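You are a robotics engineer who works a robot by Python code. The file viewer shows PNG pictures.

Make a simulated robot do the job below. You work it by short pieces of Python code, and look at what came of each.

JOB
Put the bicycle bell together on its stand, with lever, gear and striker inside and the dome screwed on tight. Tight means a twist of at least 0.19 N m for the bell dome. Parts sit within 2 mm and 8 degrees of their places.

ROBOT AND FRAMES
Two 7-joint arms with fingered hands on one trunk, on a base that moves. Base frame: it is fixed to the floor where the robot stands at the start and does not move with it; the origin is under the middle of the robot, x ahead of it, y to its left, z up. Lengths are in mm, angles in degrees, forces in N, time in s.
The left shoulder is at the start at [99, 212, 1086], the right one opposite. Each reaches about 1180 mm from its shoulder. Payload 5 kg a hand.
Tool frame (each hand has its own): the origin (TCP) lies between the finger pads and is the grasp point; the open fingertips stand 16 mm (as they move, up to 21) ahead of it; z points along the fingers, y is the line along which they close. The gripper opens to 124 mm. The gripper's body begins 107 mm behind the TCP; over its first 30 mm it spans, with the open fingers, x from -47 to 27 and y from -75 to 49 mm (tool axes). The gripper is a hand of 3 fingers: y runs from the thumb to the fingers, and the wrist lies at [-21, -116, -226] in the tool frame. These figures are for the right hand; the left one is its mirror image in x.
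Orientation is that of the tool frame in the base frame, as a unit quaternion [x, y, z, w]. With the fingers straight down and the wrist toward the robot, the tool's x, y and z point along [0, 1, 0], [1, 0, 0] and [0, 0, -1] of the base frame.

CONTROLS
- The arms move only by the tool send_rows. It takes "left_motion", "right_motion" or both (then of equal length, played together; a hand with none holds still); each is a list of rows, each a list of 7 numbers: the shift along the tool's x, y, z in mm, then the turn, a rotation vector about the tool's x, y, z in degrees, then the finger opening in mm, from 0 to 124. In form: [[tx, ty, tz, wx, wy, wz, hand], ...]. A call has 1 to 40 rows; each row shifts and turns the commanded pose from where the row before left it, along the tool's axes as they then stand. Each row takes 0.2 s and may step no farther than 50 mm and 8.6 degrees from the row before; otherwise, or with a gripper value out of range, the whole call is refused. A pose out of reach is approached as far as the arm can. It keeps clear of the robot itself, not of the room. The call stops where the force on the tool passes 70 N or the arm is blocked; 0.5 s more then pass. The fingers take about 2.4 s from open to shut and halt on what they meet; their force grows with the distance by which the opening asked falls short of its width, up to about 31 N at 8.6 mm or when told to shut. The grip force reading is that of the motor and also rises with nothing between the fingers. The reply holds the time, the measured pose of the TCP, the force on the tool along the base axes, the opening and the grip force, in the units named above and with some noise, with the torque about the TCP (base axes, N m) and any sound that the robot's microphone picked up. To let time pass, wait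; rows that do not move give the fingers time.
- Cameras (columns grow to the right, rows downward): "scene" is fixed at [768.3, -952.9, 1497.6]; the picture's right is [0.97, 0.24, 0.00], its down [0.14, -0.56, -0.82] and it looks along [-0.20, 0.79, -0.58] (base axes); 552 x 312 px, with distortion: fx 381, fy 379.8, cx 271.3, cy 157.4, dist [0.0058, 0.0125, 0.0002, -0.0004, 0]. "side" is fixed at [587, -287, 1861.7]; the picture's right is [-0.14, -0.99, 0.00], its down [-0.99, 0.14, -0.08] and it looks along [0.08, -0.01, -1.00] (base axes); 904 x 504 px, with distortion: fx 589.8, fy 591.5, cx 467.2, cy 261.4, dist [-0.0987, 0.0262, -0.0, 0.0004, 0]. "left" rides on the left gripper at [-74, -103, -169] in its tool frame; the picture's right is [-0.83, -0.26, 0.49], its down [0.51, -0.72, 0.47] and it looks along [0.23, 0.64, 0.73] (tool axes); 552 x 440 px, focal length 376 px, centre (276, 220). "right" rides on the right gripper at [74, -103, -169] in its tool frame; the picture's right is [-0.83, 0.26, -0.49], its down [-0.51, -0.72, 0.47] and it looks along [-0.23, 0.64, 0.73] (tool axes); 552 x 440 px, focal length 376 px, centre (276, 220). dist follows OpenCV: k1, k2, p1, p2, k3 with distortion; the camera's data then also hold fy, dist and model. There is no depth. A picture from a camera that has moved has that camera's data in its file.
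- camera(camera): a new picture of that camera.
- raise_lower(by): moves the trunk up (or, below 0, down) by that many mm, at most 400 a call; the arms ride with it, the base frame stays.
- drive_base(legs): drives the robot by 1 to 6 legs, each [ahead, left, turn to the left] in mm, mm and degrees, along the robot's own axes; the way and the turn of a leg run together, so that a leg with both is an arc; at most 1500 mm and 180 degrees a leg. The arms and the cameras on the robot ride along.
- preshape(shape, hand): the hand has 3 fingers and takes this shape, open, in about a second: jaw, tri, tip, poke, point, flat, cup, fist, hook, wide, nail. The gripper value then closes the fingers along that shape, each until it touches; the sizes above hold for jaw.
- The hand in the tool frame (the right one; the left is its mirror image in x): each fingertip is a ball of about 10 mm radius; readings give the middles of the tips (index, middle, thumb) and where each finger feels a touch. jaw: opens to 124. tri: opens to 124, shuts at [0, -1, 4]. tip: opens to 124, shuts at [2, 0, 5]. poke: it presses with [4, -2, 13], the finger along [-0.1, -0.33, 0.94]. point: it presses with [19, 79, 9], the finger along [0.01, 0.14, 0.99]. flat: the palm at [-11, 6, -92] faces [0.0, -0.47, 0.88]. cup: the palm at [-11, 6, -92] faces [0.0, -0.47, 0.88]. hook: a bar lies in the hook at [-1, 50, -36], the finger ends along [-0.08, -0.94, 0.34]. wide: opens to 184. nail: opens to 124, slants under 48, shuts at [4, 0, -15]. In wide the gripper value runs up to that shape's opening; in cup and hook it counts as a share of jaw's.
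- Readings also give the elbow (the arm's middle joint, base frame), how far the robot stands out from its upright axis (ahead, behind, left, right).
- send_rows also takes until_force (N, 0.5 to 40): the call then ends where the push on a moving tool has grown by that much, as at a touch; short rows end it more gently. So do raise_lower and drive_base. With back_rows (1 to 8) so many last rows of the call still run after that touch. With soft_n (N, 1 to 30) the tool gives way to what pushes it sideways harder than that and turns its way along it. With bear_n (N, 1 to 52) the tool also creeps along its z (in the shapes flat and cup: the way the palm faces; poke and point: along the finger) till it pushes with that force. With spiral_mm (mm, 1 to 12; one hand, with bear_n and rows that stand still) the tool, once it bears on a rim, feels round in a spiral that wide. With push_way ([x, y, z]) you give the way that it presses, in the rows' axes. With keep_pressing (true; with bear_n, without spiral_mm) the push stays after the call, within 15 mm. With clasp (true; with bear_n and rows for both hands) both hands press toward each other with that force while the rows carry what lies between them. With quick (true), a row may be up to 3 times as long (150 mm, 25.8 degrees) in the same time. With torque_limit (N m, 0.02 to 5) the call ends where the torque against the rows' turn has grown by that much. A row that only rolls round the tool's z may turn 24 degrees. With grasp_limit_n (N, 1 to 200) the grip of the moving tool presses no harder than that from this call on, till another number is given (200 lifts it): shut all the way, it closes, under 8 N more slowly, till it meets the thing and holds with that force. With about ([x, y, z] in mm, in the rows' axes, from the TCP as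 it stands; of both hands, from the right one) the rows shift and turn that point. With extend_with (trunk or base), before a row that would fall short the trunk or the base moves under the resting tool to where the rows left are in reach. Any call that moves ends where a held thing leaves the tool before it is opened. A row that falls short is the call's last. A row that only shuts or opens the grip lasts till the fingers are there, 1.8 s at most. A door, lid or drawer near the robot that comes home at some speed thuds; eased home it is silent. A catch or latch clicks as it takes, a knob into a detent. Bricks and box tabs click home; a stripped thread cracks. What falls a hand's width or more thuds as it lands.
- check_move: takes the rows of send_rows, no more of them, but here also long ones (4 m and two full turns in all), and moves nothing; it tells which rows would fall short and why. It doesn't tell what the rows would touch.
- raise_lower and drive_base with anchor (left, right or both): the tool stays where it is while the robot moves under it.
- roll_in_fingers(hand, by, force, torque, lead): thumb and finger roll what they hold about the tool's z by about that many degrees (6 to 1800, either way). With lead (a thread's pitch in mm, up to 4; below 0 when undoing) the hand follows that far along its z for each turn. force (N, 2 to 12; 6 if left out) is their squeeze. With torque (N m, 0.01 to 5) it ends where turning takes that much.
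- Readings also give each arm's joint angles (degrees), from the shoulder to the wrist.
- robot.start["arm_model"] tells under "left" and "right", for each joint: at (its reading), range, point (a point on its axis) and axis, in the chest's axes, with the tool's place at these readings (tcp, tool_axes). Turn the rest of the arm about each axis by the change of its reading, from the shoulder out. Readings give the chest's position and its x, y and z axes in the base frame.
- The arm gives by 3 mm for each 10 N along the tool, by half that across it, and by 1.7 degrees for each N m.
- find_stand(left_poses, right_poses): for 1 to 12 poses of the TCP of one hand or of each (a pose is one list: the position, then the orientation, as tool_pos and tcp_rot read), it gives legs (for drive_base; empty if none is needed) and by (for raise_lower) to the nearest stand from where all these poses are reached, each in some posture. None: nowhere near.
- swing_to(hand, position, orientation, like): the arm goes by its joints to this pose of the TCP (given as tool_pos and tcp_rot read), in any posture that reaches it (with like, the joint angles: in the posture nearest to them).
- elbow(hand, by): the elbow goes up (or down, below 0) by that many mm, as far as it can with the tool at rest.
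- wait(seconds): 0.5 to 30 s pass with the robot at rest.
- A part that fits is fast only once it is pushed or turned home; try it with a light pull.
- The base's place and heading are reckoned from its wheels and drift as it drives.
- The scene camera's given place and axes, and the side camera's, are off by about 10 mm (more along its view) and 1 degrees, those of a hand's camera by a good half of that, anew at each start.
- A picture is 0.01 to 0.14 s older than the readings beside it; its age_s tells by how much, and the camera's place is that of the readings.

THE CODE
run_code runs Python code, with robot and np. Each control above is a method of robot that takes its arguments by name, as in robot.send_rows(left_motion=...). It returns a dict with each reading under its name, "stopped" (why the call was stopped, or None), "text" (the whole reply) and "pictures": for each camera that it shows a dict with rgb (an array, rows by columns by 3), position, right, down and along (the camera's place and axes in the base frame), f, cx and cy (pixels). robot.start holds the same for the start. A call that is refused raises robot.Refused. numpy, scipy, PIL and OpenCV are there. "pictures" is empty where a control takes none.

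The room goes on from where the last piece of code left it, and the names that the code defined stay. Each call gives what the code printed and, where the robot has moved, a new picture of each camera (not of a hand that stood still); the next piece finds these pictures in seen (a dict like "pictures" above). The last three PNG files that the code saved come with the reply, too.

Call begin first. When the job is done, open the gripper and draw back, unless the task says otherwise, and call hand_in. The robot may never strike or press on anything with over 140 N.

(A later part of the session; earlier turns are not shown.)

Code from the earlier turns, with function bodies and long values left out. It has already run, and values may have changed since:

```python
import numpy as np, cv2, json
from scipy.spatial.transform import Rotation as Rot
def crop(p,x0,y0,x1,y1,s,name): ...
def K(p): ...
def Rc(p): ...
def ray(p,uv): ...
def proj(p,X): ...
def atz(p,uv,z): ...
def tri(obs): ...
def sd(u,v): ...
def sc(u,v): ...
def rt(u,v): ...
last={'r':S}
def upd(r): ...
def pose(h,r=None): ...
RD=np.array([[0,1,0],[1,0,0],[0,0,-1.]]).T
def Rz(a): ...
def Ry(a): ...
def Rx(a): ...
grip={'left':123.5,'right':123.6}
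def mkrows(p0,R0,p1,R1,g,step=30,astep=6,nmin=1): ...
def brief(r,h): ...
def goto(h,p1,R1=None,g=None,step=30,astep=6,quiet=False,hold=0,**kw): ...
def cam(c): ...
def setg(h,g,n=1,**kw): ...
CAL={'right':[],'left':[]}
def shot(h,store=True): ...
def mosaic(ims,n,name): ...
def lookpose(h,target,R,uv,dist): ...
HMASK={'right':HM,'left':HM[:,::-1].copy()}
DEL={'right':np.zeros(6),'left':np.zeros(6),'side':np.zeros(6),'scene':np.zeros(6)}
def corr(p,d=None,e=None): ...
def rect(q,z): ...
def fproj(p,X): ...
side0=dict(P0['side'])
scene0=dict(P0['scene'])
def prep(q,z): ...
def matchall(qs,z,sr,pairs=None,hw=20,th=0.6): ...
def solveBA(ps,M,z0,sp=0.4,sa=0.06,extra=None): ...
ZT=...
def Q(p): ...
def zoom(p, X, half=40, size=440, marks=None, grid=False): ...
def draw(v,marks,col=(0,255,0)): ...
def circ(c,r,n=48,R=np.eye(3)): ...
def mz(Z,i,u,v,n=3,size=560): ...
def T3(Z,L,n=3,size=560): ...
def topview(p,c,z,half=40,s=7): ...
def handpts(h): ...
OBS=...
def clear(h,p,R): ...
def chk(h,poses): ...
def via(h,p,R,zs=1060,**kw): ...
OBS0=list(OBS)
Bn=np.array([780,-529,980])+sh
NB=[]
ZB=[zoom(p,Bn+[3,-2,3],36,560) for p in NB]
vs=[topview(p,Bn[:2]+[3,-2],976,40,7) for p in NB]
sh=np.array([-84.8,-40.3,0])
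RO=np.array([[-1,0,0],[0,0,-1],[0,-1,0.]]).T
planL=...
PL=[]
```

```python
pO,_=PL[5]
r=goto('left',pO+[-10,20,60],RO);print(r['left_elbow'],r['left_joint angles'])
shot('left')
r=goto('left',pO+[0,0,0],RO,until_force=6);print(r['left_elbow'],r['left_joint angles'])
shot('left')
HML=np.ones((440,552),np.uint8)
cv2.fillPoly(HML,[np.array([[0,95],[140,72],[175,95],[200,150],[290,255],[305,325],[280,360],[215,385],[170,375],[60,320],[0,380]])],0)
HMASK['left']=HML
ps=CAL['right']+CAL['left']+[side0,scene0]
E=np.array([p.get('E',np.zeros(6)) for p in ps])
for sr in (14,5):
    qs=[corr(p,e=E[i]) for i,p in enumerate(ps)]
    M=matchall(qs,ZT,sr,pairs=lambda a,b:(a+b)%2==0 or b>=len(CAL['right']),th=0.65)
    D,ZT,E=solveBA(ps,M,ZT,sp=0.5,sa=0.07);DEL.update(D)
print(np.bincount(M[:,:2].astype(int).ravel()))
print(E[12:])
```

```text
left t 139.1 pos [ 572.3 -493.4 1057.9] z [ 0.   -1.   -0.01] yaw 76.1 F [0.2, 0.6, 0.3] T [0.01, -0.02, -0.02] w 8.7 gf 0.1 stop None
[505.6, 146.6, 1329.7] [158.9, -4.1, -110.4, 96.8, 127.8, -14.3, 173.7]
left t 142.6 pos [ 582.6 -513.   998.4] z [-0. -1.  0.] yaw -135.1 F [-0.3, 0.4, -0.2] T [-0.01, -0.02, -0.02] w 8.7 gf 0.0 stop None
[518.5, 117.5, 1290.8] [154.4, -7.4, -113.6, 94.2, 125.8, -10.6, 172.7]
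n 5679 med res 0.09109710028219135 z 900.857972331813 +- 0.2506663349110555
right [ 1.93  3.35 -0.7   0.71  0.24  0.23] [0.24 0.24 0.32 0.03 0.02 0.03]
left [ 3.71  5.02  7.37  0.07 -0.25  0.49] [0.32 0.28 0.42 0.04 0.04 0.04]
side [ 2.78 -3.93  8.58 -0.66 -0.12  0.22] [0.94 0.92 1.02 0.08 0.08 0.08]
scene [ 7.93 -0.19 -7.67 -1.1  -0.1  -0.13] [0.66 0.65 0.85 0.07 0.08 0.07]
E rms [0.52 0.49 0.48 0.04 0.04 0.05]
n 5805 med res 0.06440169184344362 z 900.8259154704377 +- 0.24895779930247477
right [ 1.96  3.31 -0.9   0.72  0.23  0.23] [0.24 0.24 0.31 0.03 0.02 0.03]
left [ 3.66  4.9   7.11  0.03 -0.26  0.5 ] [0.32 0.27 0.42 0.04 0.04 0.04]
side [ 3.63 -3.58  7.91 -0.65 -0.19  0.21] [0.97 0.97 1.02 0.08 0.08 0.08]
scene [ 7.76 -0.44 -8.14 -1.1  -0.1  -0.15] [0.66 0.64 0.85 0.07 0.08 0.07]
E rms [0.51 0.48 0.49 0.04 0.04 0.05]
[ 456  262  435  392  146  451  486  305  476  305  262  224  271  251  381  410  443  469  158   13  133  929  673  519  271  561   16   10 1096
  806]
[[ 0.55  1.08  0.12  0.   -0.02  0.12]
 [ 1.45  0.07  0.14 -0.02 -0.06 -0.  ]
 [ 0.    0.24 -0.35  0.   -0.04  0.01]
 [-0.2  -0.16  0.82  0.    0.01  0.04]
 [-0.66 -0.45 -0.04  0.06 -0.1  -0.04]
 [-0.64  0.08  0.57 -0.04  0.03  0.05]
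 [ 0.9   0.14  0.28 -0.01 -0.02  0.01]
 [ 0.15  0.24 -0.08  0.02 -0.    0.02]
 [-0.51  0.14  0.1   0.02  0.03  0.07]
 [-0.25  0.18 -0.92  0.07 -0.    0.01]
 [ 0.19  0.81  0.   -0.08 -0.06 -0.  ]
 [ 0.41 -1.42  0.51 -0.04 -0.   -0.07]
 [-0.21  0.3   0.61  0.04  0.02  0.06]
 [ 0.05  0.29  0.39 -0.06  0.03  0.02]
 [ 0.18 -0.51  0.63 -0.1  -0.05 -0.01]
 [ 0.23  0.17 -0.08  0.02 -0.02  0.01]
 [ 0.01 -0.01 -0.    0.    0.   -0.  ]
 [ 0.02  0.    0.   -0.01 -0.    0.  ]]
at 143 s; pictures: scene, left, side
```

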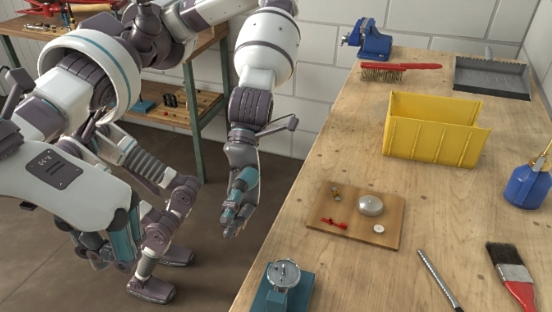

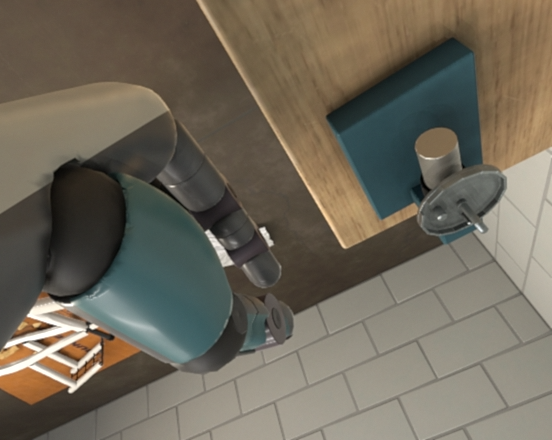

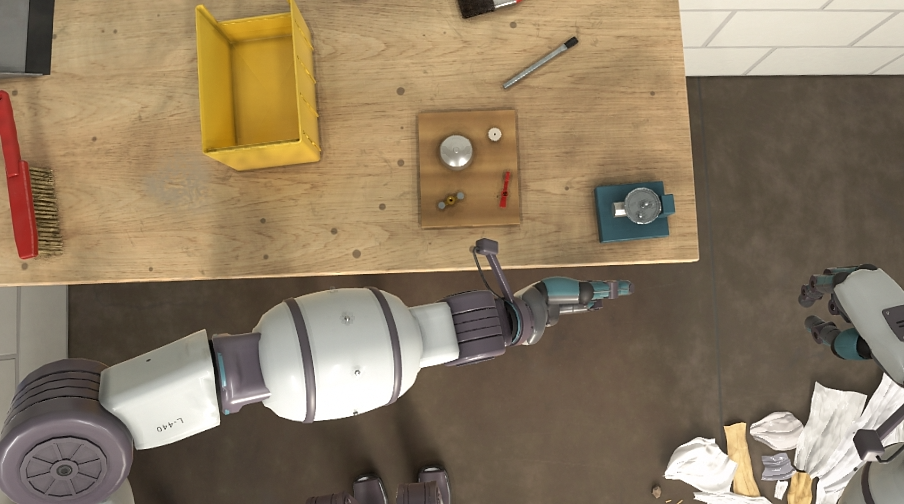

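```python
for i,p in enumerate(ps): p['E']=E[i]
side0=ps[-2];scene0=ps[-1]
r=goto('right',[700,-640,1110],RD)
r=goto('right',[700,-520,1050],RD,until_force=6)
FT=[]
for shp,g in [('tip',22),('tip',5),('nail',34),('nail',22),('nail',12),('nail',5)]:
    if last['r']['right_shape']!=shp: upd(robot.preshape(shape=shp,hand='right'))
    r=setg('right',g,2)
    p=shot('left',False);r=last['r'];tp,tR=pose('right');tips=np.array(r['right_fingertips'])
    v=zoom(p,tp+[0,0,15],45,540)
    draw(v,[tp]+[circ(tp+tR@tips[k],10,R=Rc(v).T) for k in (0,2)]+[tp+tR@tips[k] for k in (0,2)])
    FT.append((shp,g,p,tp,tR,tips,v));print(shp,g,r['right_grip_width'],tips.tolist())
mosaic([f[-1]['rgb'] for f in FT],3,'a.png')
```

```text
right t 145.0 pos [ 701.1 -638.  1109.4] z [-0.01  0.   -1.  ] yaw -0.2 F [0.7, 0.0, 0.5] T [-0.01, 0.0, 0.03] w 9.9 gf 0.0 stop None
right t 150.8 pos [ 702.2 -520.9 1052.6] z [ 0.01  0.   -1.  ] yaw -0.0 F [0.4, 0.1, -0.8] T [-0.06, 0.03, -0.02] w 9.9 gf 0.0 stop None
tip 22 20.7 [[1.6, 20.6, 4.8], [-13.4, -4.4, -57.6], [0.3, -20.7, 3.0]]
tip 5 4.4 [[3.0, 12.5, 4.7], [-13.4, -4.4, -57.6], [0.2, -14.2, 3.9]]
nail 34 34.8 [[4.2, 26.4, -15.1], [-13.4, -4.4, -57.6], [2.6, -27.3, -17.5]]
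nail 22 24.3 [[4.4, 21.0, -15.3], [-13.4, -4.4, -57.6], [2.6, -21.6, -17.0]]
nail 12 11.9 [[5.5, 15.7, -13.8], [-13.4, -4.4, -57.6], [3.1, -16.9, -15.9]]
nail 5 5.0 [[6.4, 13.0, -13.8], [-13.4, -4.4, -57.6], [4.1, -12.9, -15.9]]
at 164 s; pictures: scene, right, side, a.png
```

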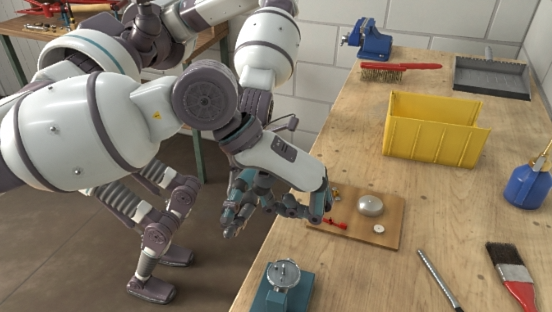

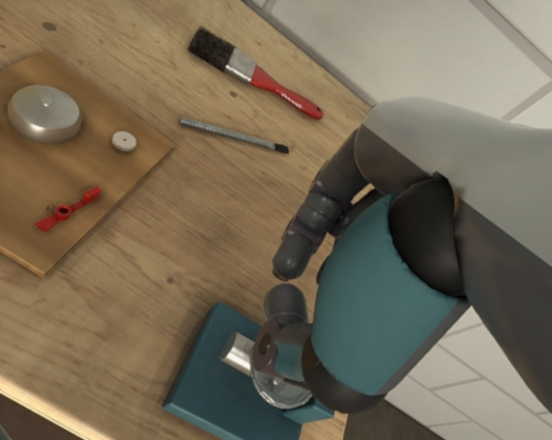

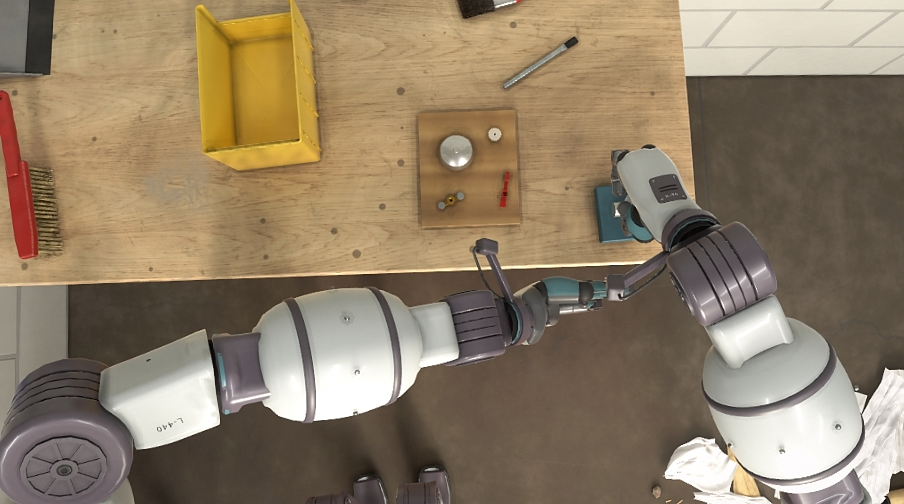

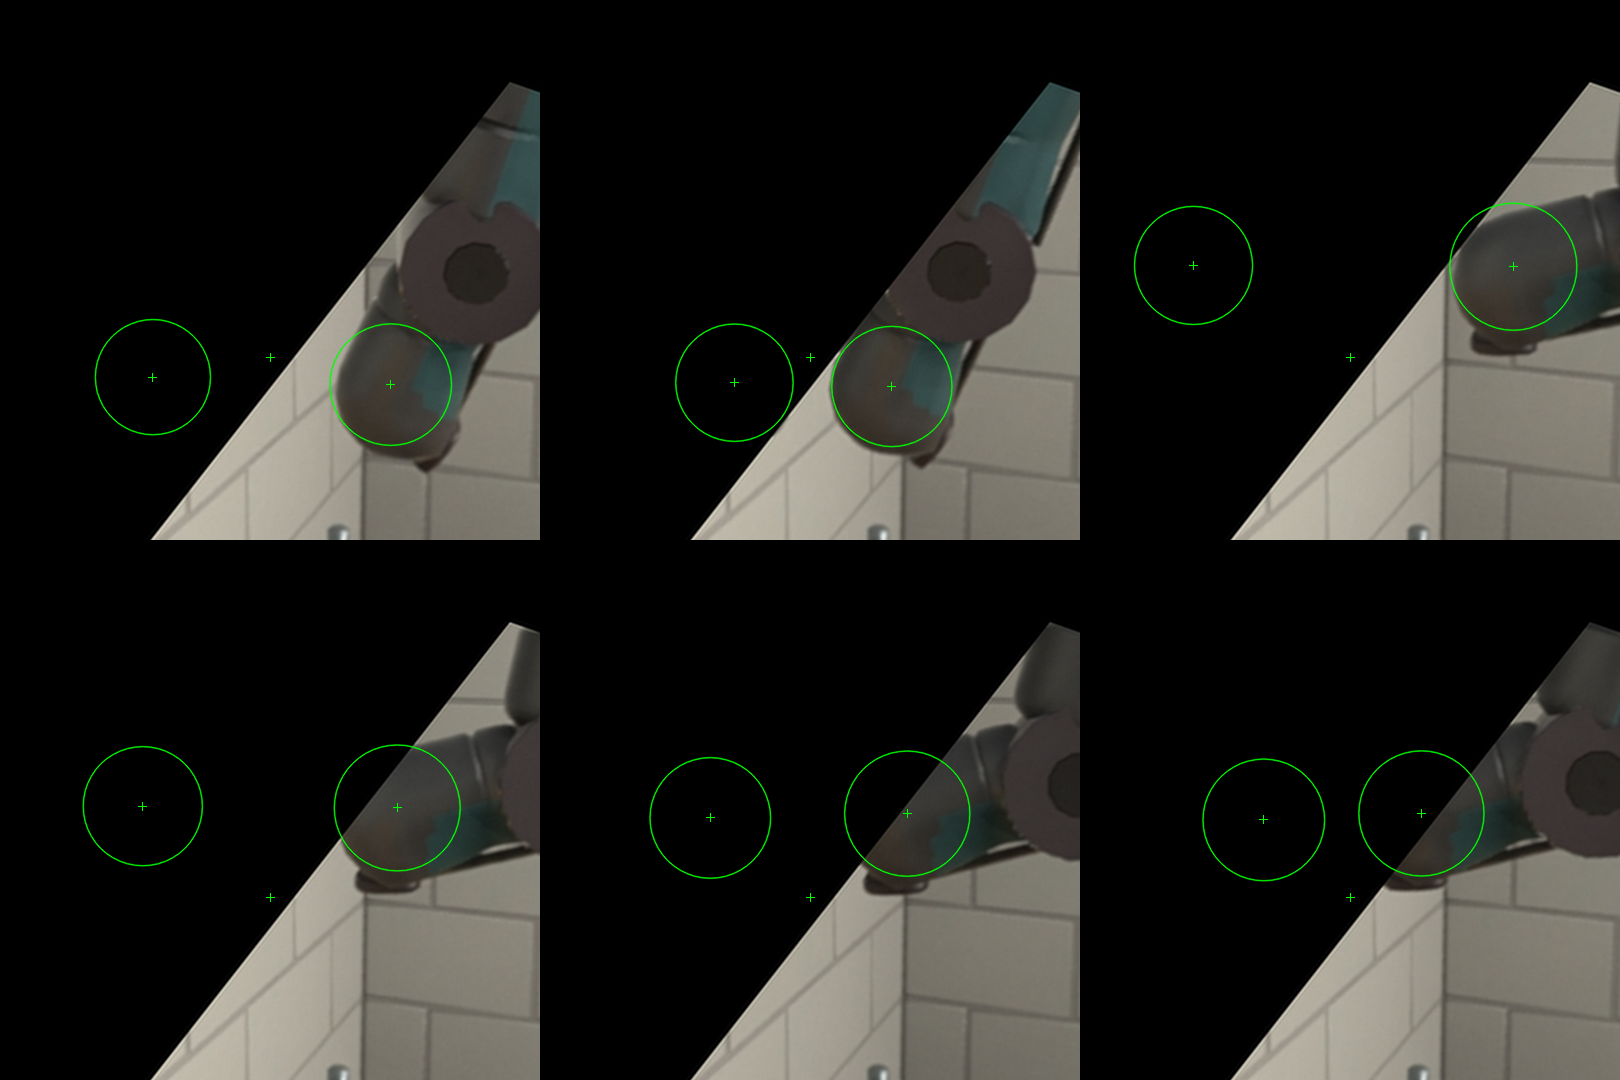

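```python
r=goto('right',[715,-570,1045],RD)
RO2=Rz(0)@RO
pO2=lookpose('left',[710,-572,1030],RO2,(440,230),255);print(pO2,clear('left',pO2,RO2))
r=goto('left',pO2,RO2,until_force=6)
FT=[]
for shp,g in [('nail',5),('nail',12),('nail',22),('tip',22),('tip',12),('tip',5)]:
    if last['r']['right_shape']!=shp: upd(robot.preshape(shape=shp,hand='right'))
    r=setg('right',g,2)
    p=shot('left',False);r=last['r'];tp,tR=pose('right');tips=np.array(r['right_fingertips'])
    v=zoom(p,tp+[0,0,15],45,540)
    draw(v,[tp]+[circ(tp+tR@tips[k],10,R=Rc(v).T) for k in (0,2)]+[tp+tR@tips[k] for k in (0,2)])
    FT.append((shp,g,p,tp,tR,tips,v));print(shp,g,r['right_grip_width'],tips.tolist())
mosaic([f[-1]['rgb'] for f in FT],3,'a.png')
```

```text
right t 164.6 pos [ 712.1 -569.1 1044.3] z [ 0.01  0.   -1.  ] yaw 0.3 F [-0.1, 0.3, 0.0] T [0.02, 0.02, 0.0] w 5.0 gf 0.0 stop None
[ 610.82 -516.47 1044.34] (68.1, 7, 0)
left t 167.2 pos [ 610.3 -517.9 1045.3] z [ 0. -1.  0.] yaw -135.0 F [0.0, -0.4, 0.6] T [-0.02, 0.02, -0.03] w 8.7 gf 0.0 stop None
nail 5 5.0 [[6.4, 13.0, -13.8], [-13.4, -4.4, -57.6], [4.1, -12.9, -15.9]]
nail 12 9.9 [[4.5, 16.0, -13.9], [-13.4, -4.4, -57.6], [2.9, -17.2, -16.2]]
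nail 22 19.7 [[5.4, 21.5, -14.4], [-13.4, -4.4, -57.6], [3.5, -22.1, -17.0]]
tip 22 20.9 [[2.7, 20.3, 5.7], [-13.4, -4.4, -57.6], [-0.4, -22.8, 4.1]]
tip 12 11.8 [[2.8, 15.7, 5.7], [-13.4, -4.4, -57.6], [-0.1, -16.8, 3.6]]
tip 5 3.1 [[2.5, 12.7, 5.5], [-12.4, -4.1, -57.1], [0.2, -12.8, 4.0]]
at 178 s; pictures: scene, right, left, side, a.png
```

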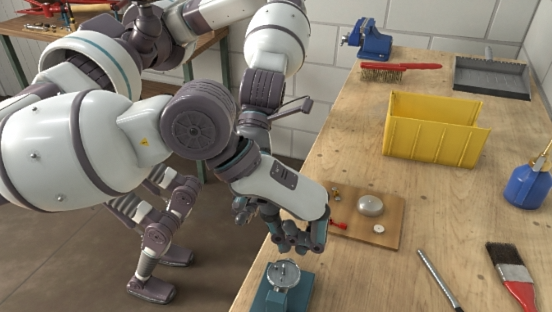

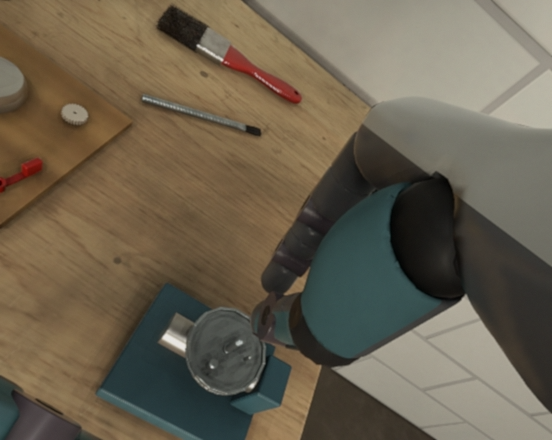

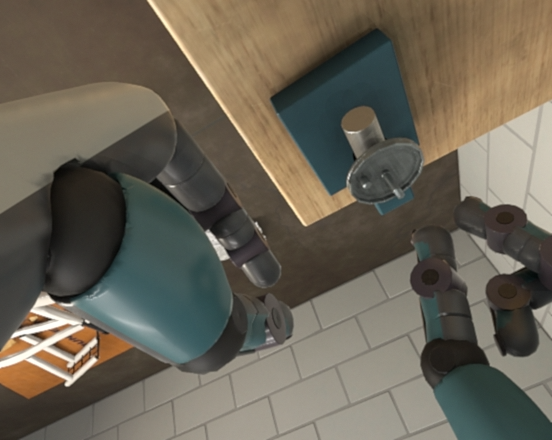

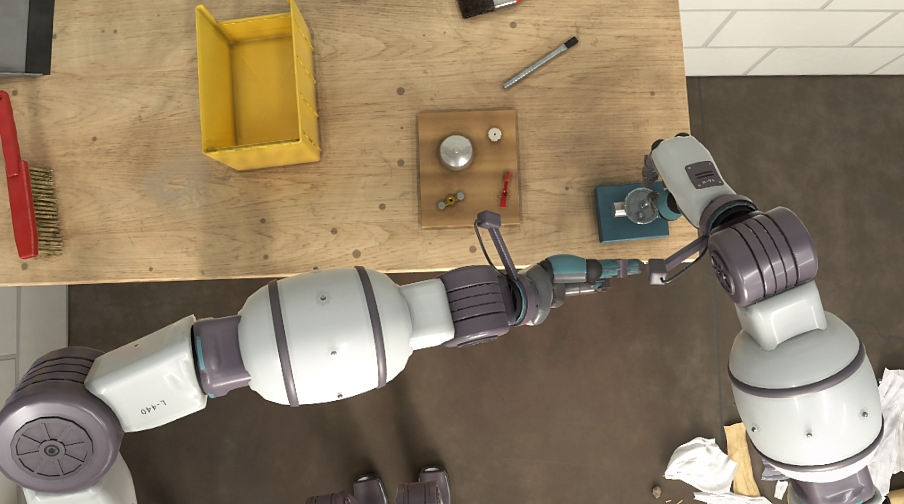

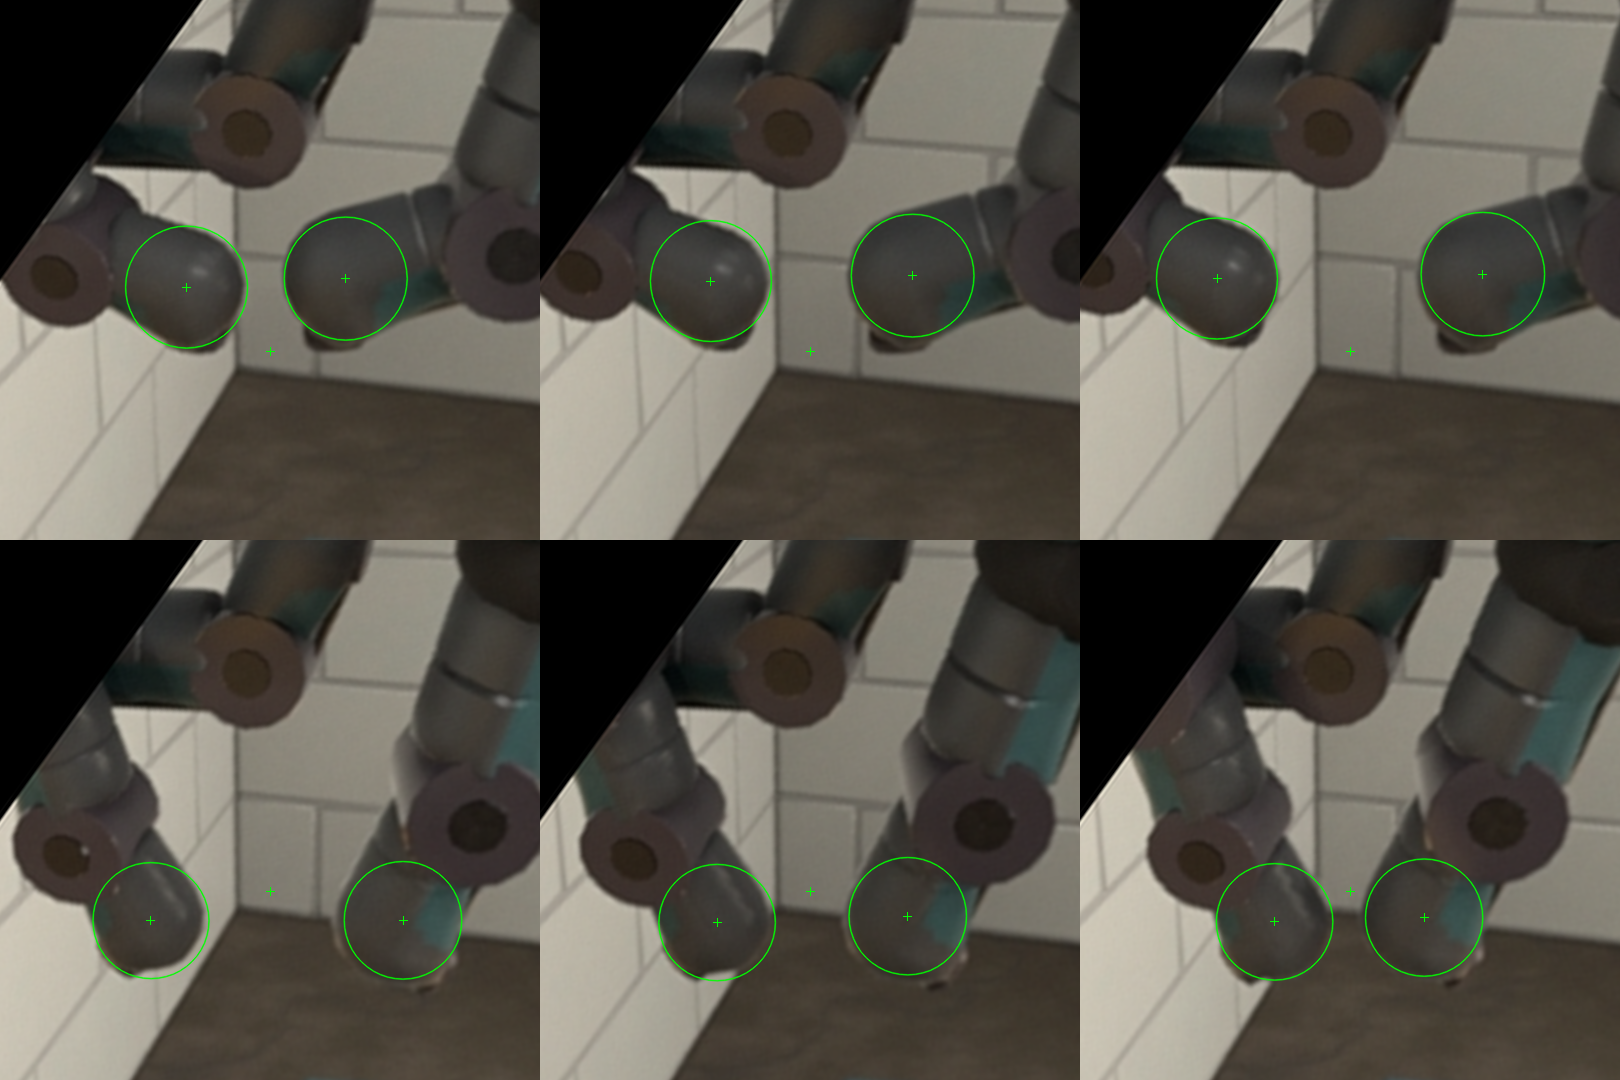

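```python
r=goto('right',[715,-590,1110],RD)
pLP=np.array([520,-200,1060.])
r=goto('left',pLP,RO);print(r['left_elbow'])
def lever_model(hub,R):
    # hub = centre of hub's underside; local x = toward the pad
    L=[]
    def T(P): return np.array(hub)+np.array(P,float)@R.T
    L.append(T(circ([0,0,LV['hh']],LV['hr'])));L.append(T(circ([0,0,LV['hh']],2.8)));L.append(T(circ([0,0,0],LV['hr'])))
    a,b,w,z0,z1=LV['pa'],LV['pb'],LV['pw'],LV['pz0'],LV['pz1']
    L.append(T([[a,-w,z1],[b,-w,z1],[b,w,z1],[a,w,z1],[a,-w,z1]]))
    for x in(a,b):
        for y in(-w,w): L.append(T([[x,y,z0],[x,y,z1]]))
    t=LV['t'];rr=LV['rr'];al=np.radians(LV['ra'])
    L.append(T([[-4.5,2.6,t]]+[[-rr*np.cos(s),rr*np.sin(s),t] for s in np.linspace(al,-al,7)]+[[-4.5,-2.6,t]]))
    for y in(-2.5,2.5): L.append(T([[5,y,t],[a,y,t]]))
    return L
LV=dict(hh=9,hr=5.4,pa=21,pb=37,pw=2.5,pz0=1.5,pz1=13.5,t=2.3,rr=21.2,ra=13.5)
hub0=np.array([759.1,-372.3,909.0]);Ra=Rz(-17.3)
vs=[]
for p in [CAL['right'][i] for i in (12+1,12+2,10,8)]+[CAL['left'][1],CAL['left'][2]]:
    v=zoom(p,hub0+[8,-2,4],36,560);draw(v,lever_model(hub0,Ra));vs.append(v)
mosaic([v['rgb'] for v in vs],3,'a.png')
```

```text
right t 179.5 pos [ 715.2 -590.3 1109.1] z [-0.  0. -1.] yaw -0.2 F [0.1, -0.1, -0.5] T [-0.02, 0.01, 0.0] w 3.2 gf 0.0 stop None
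left t 182.5 pos [ 522.4 -198.5 1058.3] z [-0. -1.  0.] yaw 179.9 F [0.1, -0.6, 0.2] T [0.04, 0.0, 0.02] w 8.7 gf 0.0 stop None
[438.8, 433.9, 1343.3]
at 182 s; pictures: scene, right, left, side, a.png
```

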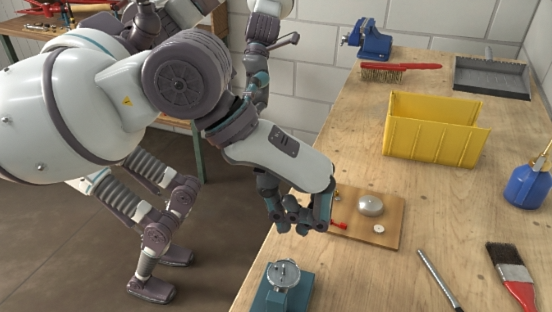

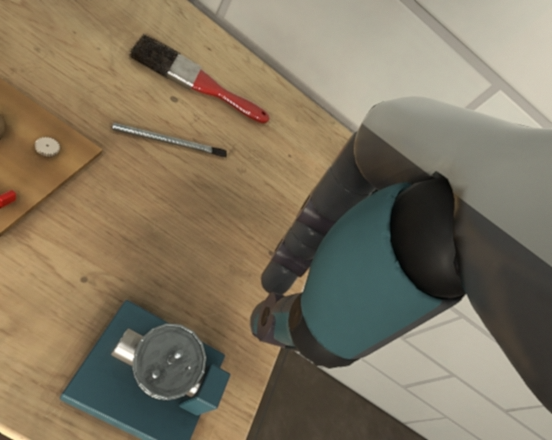

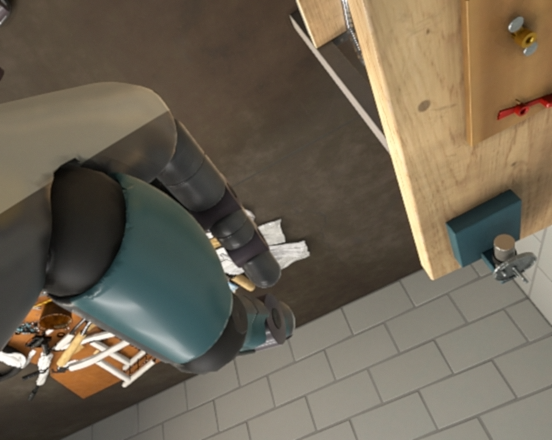

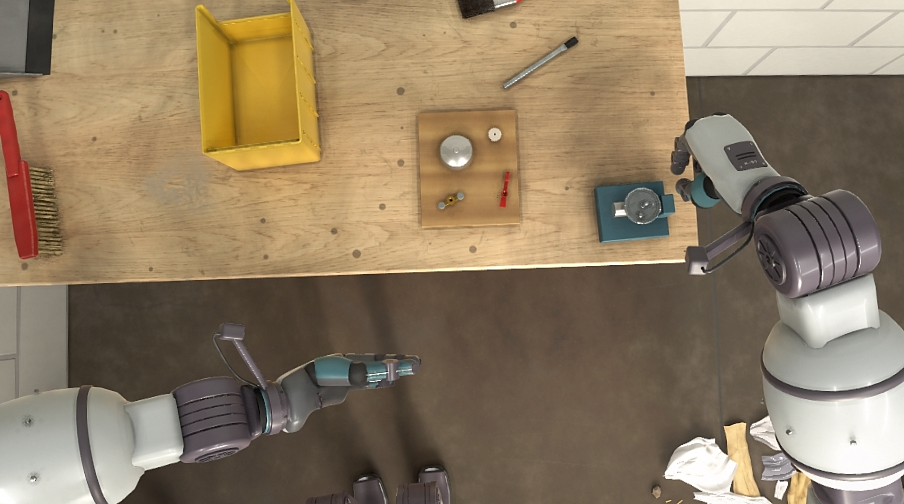

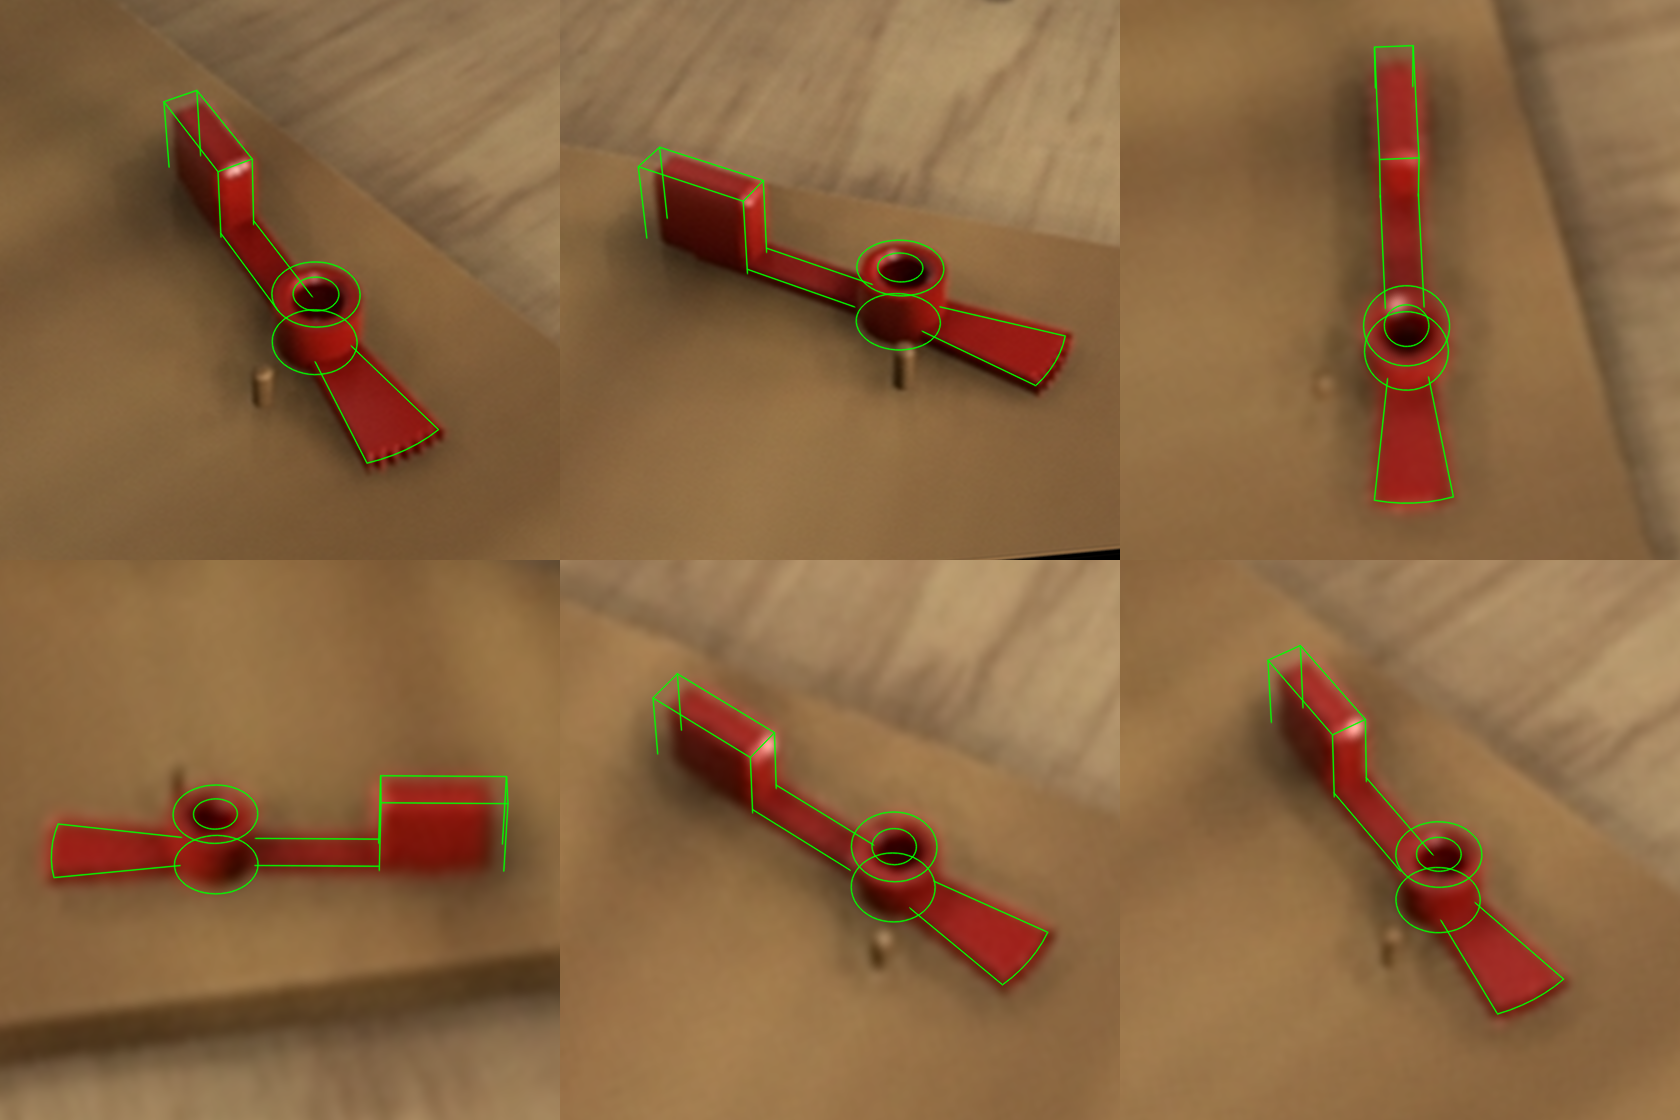

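```python
LV.update(hh=8.7,hr=5.25,pb=35,pz1=13,rr=21.8)
def pinchframe(a,b):
    a=np.array(a,float);b=np.array(b,float);y=(a-b)/np.linalg.norm(a-b);z=np.array([0,0,1.])-y*y[2];z/=np.linalg.norm(z)
    return (a+b)/2,np.array([np.cross(y,z),y,z]).T
def settle(h,p,R,n=3,tol=0.25,**kw):
    for i in range(n):
        p0,R0=pose(h)
        if np.linalg.norm(p0-p)<tol and np.degrees(Rot.from_matrix(R0.T@R).magnitude())<0.25: break
        r=goto(h,p,R,quiet=True,hold=1,**kw)
        if r['stopped']:break
    brief(last['r'],h);return last['r']
def tipsW(h='right'):
    p,R=pose(h);return p+np.array(last['r'][h+'_fingertips'])@R.T
def rel(h,d,n=1,hold=0,**kw):
    p,R=pose(h);t=R.T@np.array(d,float)/n
    rows=[[*map(float,t),0,0,0,float(grip[h])]]*n+[[0,0,0,0,0,0,float(grip[h])]]*hold
    return upd(robot.send_rows(**{h+'_motion':rows},**kw))
mP,RP=pinchframe([2.7,12.6,5.3],[0.2,-13,4])
Rg=Rz(72.2)@RD@RP.T
r=goto('right',[820,-372,1020],Rg)
r=goto('right',np.array([820,-372,935])-Rg@mP,Rg,step=15)
settle('right',np.array([820,-372,930])-Rg@mP,Rg)
print(tipsW())
r=rel('right',[0,0,-14],28,until_force=2.5);print(r['text'][r['text'].find('right_tool_pos'):]);print(r['stopped']);print(tipsW())
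r=upd(robot.wait(seconds=1));print(r['right_mean force'],tipsW())
```

```text
right t 185.5 pos [ 819.2 -373.  1022.7] z [ 0.02  0.05 -1.  ] yaw 66.8 F [0.5, -0.1, 0.5] T [-0.04, 0.0, 0.02] w 3.2 gf 0.1 stop None
right t 187.0 pos [ 823.3 -372.9  936.6] z [ 0.01  0.05 -1.  ] yaw 66.8 F [-1.3, -0.5, -0.1] T [0.02, 0.0, -0.02] w 3.2 gf 0.1 stop None
right t 188.6 pos [ 820.4 -374.7  935. ] z [ 0.01  0.05 -1.  ] yaw 66.7 F [0.0, 0.0, -0.2] T [0.01, 0.0, 0.01] w 3.2 gf 0.0 stop None
[[ 822.25 -362.23  929.52]
 [ 829.37 -386.12  991.75]
 [ 815.21 -386.17  930.37]]
right_tool_pos: [820.4, -372.8, 925.9]
right_tcp_rot: [0.201, 0.979, 0.026, 0.001]
right_wrist_force: [-0.1, 0.3, 0.4]
right_wrist_torque: [0.0, -0.04, -0.03]
right_grip_width: 4.1
right_grip_force: 0.1
right_shape: tip
right_fingertips: [[3.2, 11.9, 6.1], [-12.4, -4.1, -57.1], [-0.3, -14.3, 3.1]]
right_touch: [-, -, [4.8, -18.4, 16.6]]
right_joint angles: [-33.4, 121.2, 66.1, 79.7, 134.7, -61.6, -58.2]
right_elbow: [363.9, -600.5, 1170.0]
right joints allow a turn about the tool's z of: [210.0, -110.0]
trunk travel left (down, up): [-276.0, 287.0]
robot x, y, heading: [-2.8, 1.1, -0.0]
stands out: [869.0, 297.0, 518.0, 689.0]
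chest position: [81.6, -0.2, 1099.6]
chest axes: [[0.8081, 0.0, -0.5891], [0.0, 1.0, 0.0], [0.5891, 0.0001, 0.8081]]
stopped in row 21 (right hand): the force on the tool changed by as much as was asked; the commanded pose now lies on the row's line, as far along as the tool got
stopped in row 21 (right hand): the force on the tool changed by as much as was asked; the commanded pose now lies on the row's line, as far along as the tool got
[[ 822.22 -360.31  920.45]
 [ 829.47 -384.33  982.61]
 [ 815.08 -385.89  922.07]]
[-0.08, 0.12, 0.96] [[ 822.38 -362.03  920.92]
 [ 829.45 -385.93  983.15]
 [ 815.59 -386.5   921.35]]
at 194 s; pictures: scene, right, left, side
```

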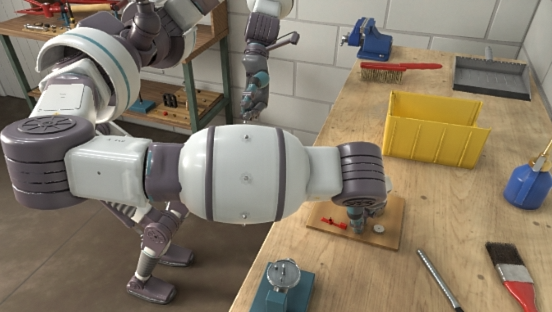

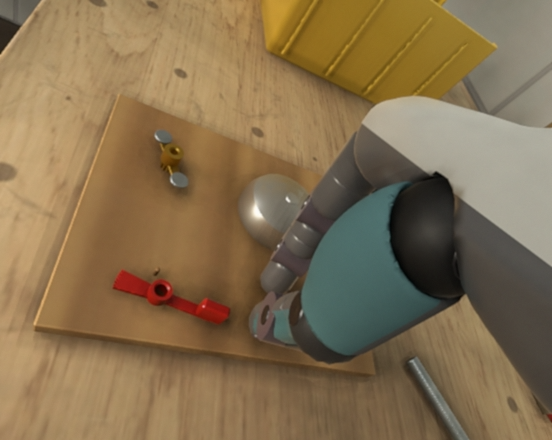

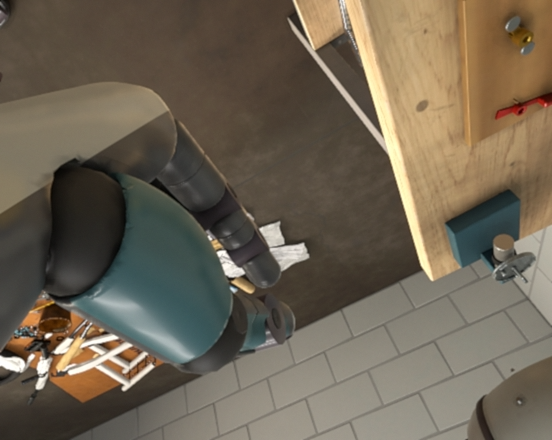

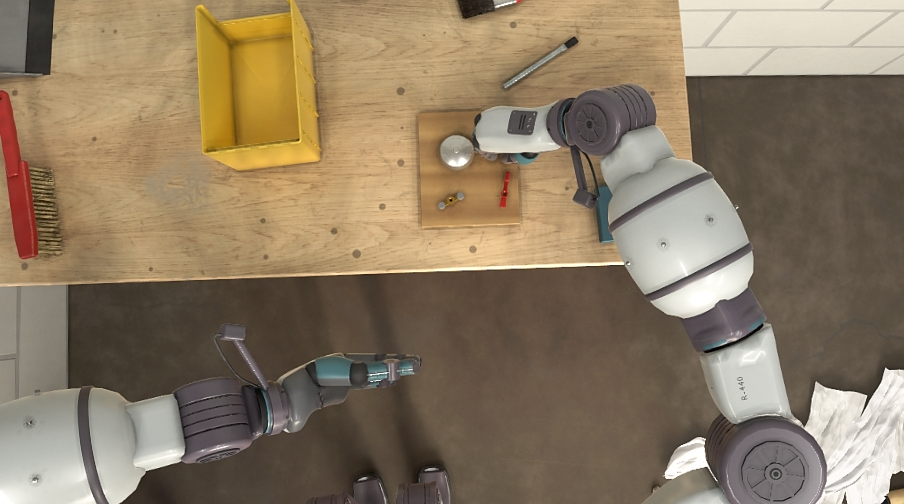

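```python
r=rel('right',[0,0,22],3)
setg('right',16,2)
padc=hub0+Rz(-17.8)@[28,0,0]
tg=np.array([padc[0],padc[1],938.])
r=goto('right',tg-Rg@mP,Rg,step=10)
for i in range(6):
    r=upd(robot.wait(seconds=0.5));print(r['t'],r['right_tool_pos'],r['chest position'])
def settle(h,p,R,n=3,tol=0.3,w=1.0,**kw):
    for i in range(n+1):
        upd(robot.wait(seconds=w))
        p0,R0=pose(h)
        if i==n or (np.linalg.norm(p0-p)<tol and np.degrees(Rot.from_matrix(R0.T@R).magnitude())<0.25): break
        r=goto(h,p,R,quiet=True,**kw)
        if r['stopped']:print(r['stopped']);break
    brief(last['r'],h);return last['r']
settle('right',tg-Rg@mP,Rg);print(tg-Rg@mP)
p=shot('right',False)
v=zoom(p,hub0+[10,-3,8],40,800);draw(v,lever_model(hub0,Rz(-17.8)));tw=tipsW();draw(v,[circ(tw[k],10,R=Rc(v).T) for k in (0,2)],(255,255,0))
mosaic([v['rgb']],1,'a.png');print(tw)
```

```text
right t 197.4 pos [ 786.5 -381.3  942.1] z [ 0.02  0.05 -1.  ] yaw 66.1 F [0.5, 0.0, -0.3] T [0.01, 0.01, 0.0] w 17.6 gf 0.1 stop None
197.9 [787.0, -381.3, 942.1] [82.6, -0.1, 1098.6]
198.4 [788.1, -382.1, 941.1] [82.7, -0.0, 1098.6]
198.9 [788.1, -382.1, 941.1] [82.7, -0.0, 1098.6]
199.4 [788.1, -382.1, 941.1] [82.7, -0.0, 1098.6]
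200.0 [788.1, -382.1, 941.1] [82.7, -0.0, 1098.6]
200.5 [788.2, -382.1, 941.1] [82.7, -0.0, 1098.6]
right t 203.0 pos [ 787.  -381.4  942.9] z [ 0.02  0.05 -1.  ] yaw 66.7 F [0.5, 0.2, -0.1] T [0.02, -0.01, 0.01] w 17.6 gf 0.2 stop None
[ 787.1  -381.47  942.65]
[[ 792.46 -364.67  939.02]
 [ 795.72 -392.88  999.67]
 [ 779.62 -398.49  938.92]]
at 203 s; pictures: scene, right, side, a.png
```

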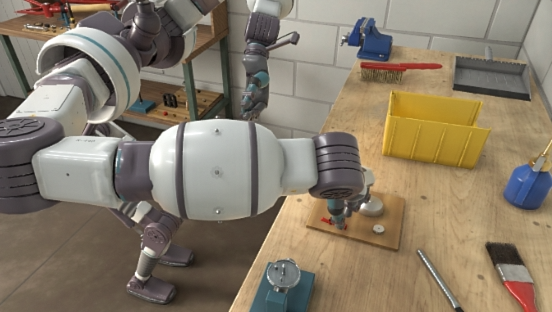

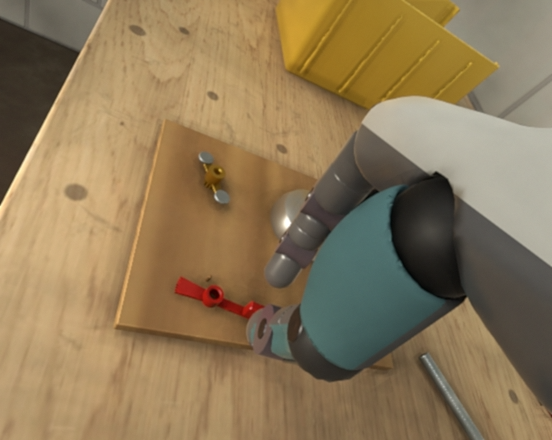

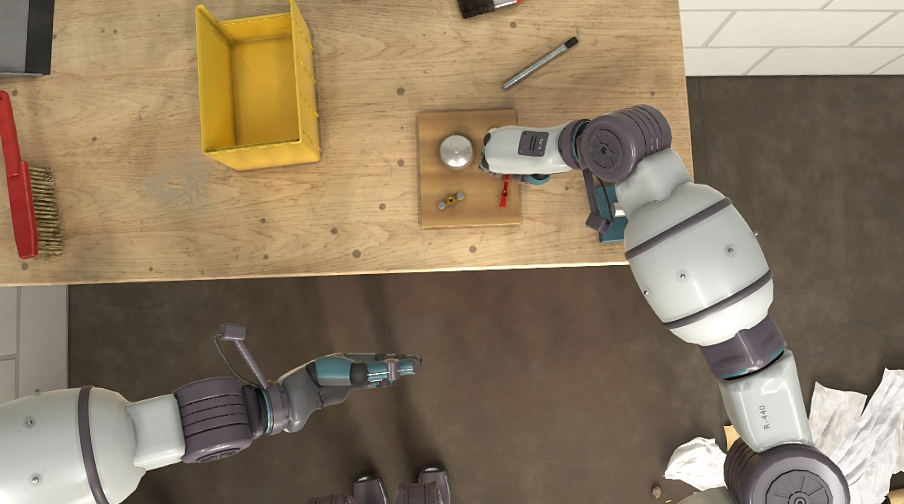

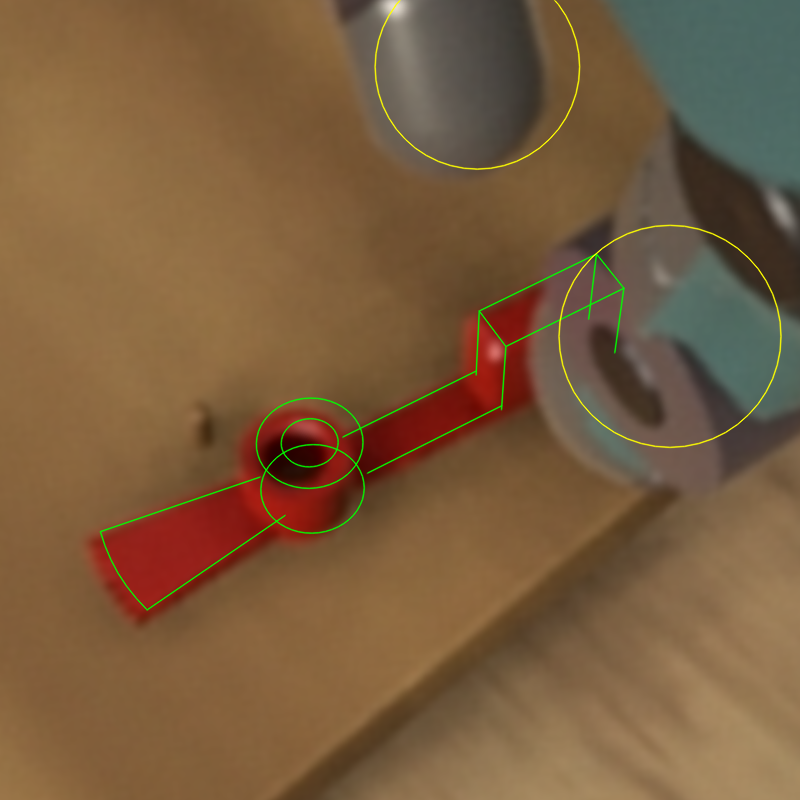

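```python
pT=np.array([787.1,-381.4,926.4])
r=goto('right',pT+[0,0,4],Rg,step=3,until_force=3)
settle('right',pT+[0,0,2],Rg,n=1)
settle('right',pT,Rg,n=2)
p=shot('right',False);pG0=p
v=zoom(p,hub0+[10,-3,8],40,800);draw(v,lever_model(hub0,Rz(-17.8)));tw=tipsW();draw(v,[circ(tw[k],10,R=Rc(v).T) for k in (0,2)],(255,255,0))
mosaic([v['rgb'],v['raw']],2,'a.png');print(tw,last['r']['right_mean force'],last['r'].get('right_touch'))
```

```text
right t 204.8 pos [ 786.1 -381.2  930. ] z [ 0.02  0.05 -1.  ] yaw 66.8 F [0.7, -0.3, -0.8] T [0.01, -0.01, 0.0] w 17.6 gf 0.0 stop None
right t 207.4 pos [ 787.3 -381.7  929.6] z [ 0.02  0.05 -1.  ] yaw 66.7 F [0.0, 0.0, 0.1] T [-0.03, -0.02, 0.0] w 17.6 gf 0.2 stop None
right t 211.6 pos [ 787.4 -381.8  925.7] z [ 0.02  0.05 -1.  ] yaw 66.8 F [0.3, 0.3, 0.6] T [0.03, 0.01, -0.02] w 17.6 gf 0.0 stop None
[[ 792.82 -365.05  921.85]
 [ 796.23 -393.4   982.43]
 [ 780.05 -398.9   921.69]] [-0.09, 0.02, -0.29] None
at 212 s; pictures: scene, right, side, a.png
```

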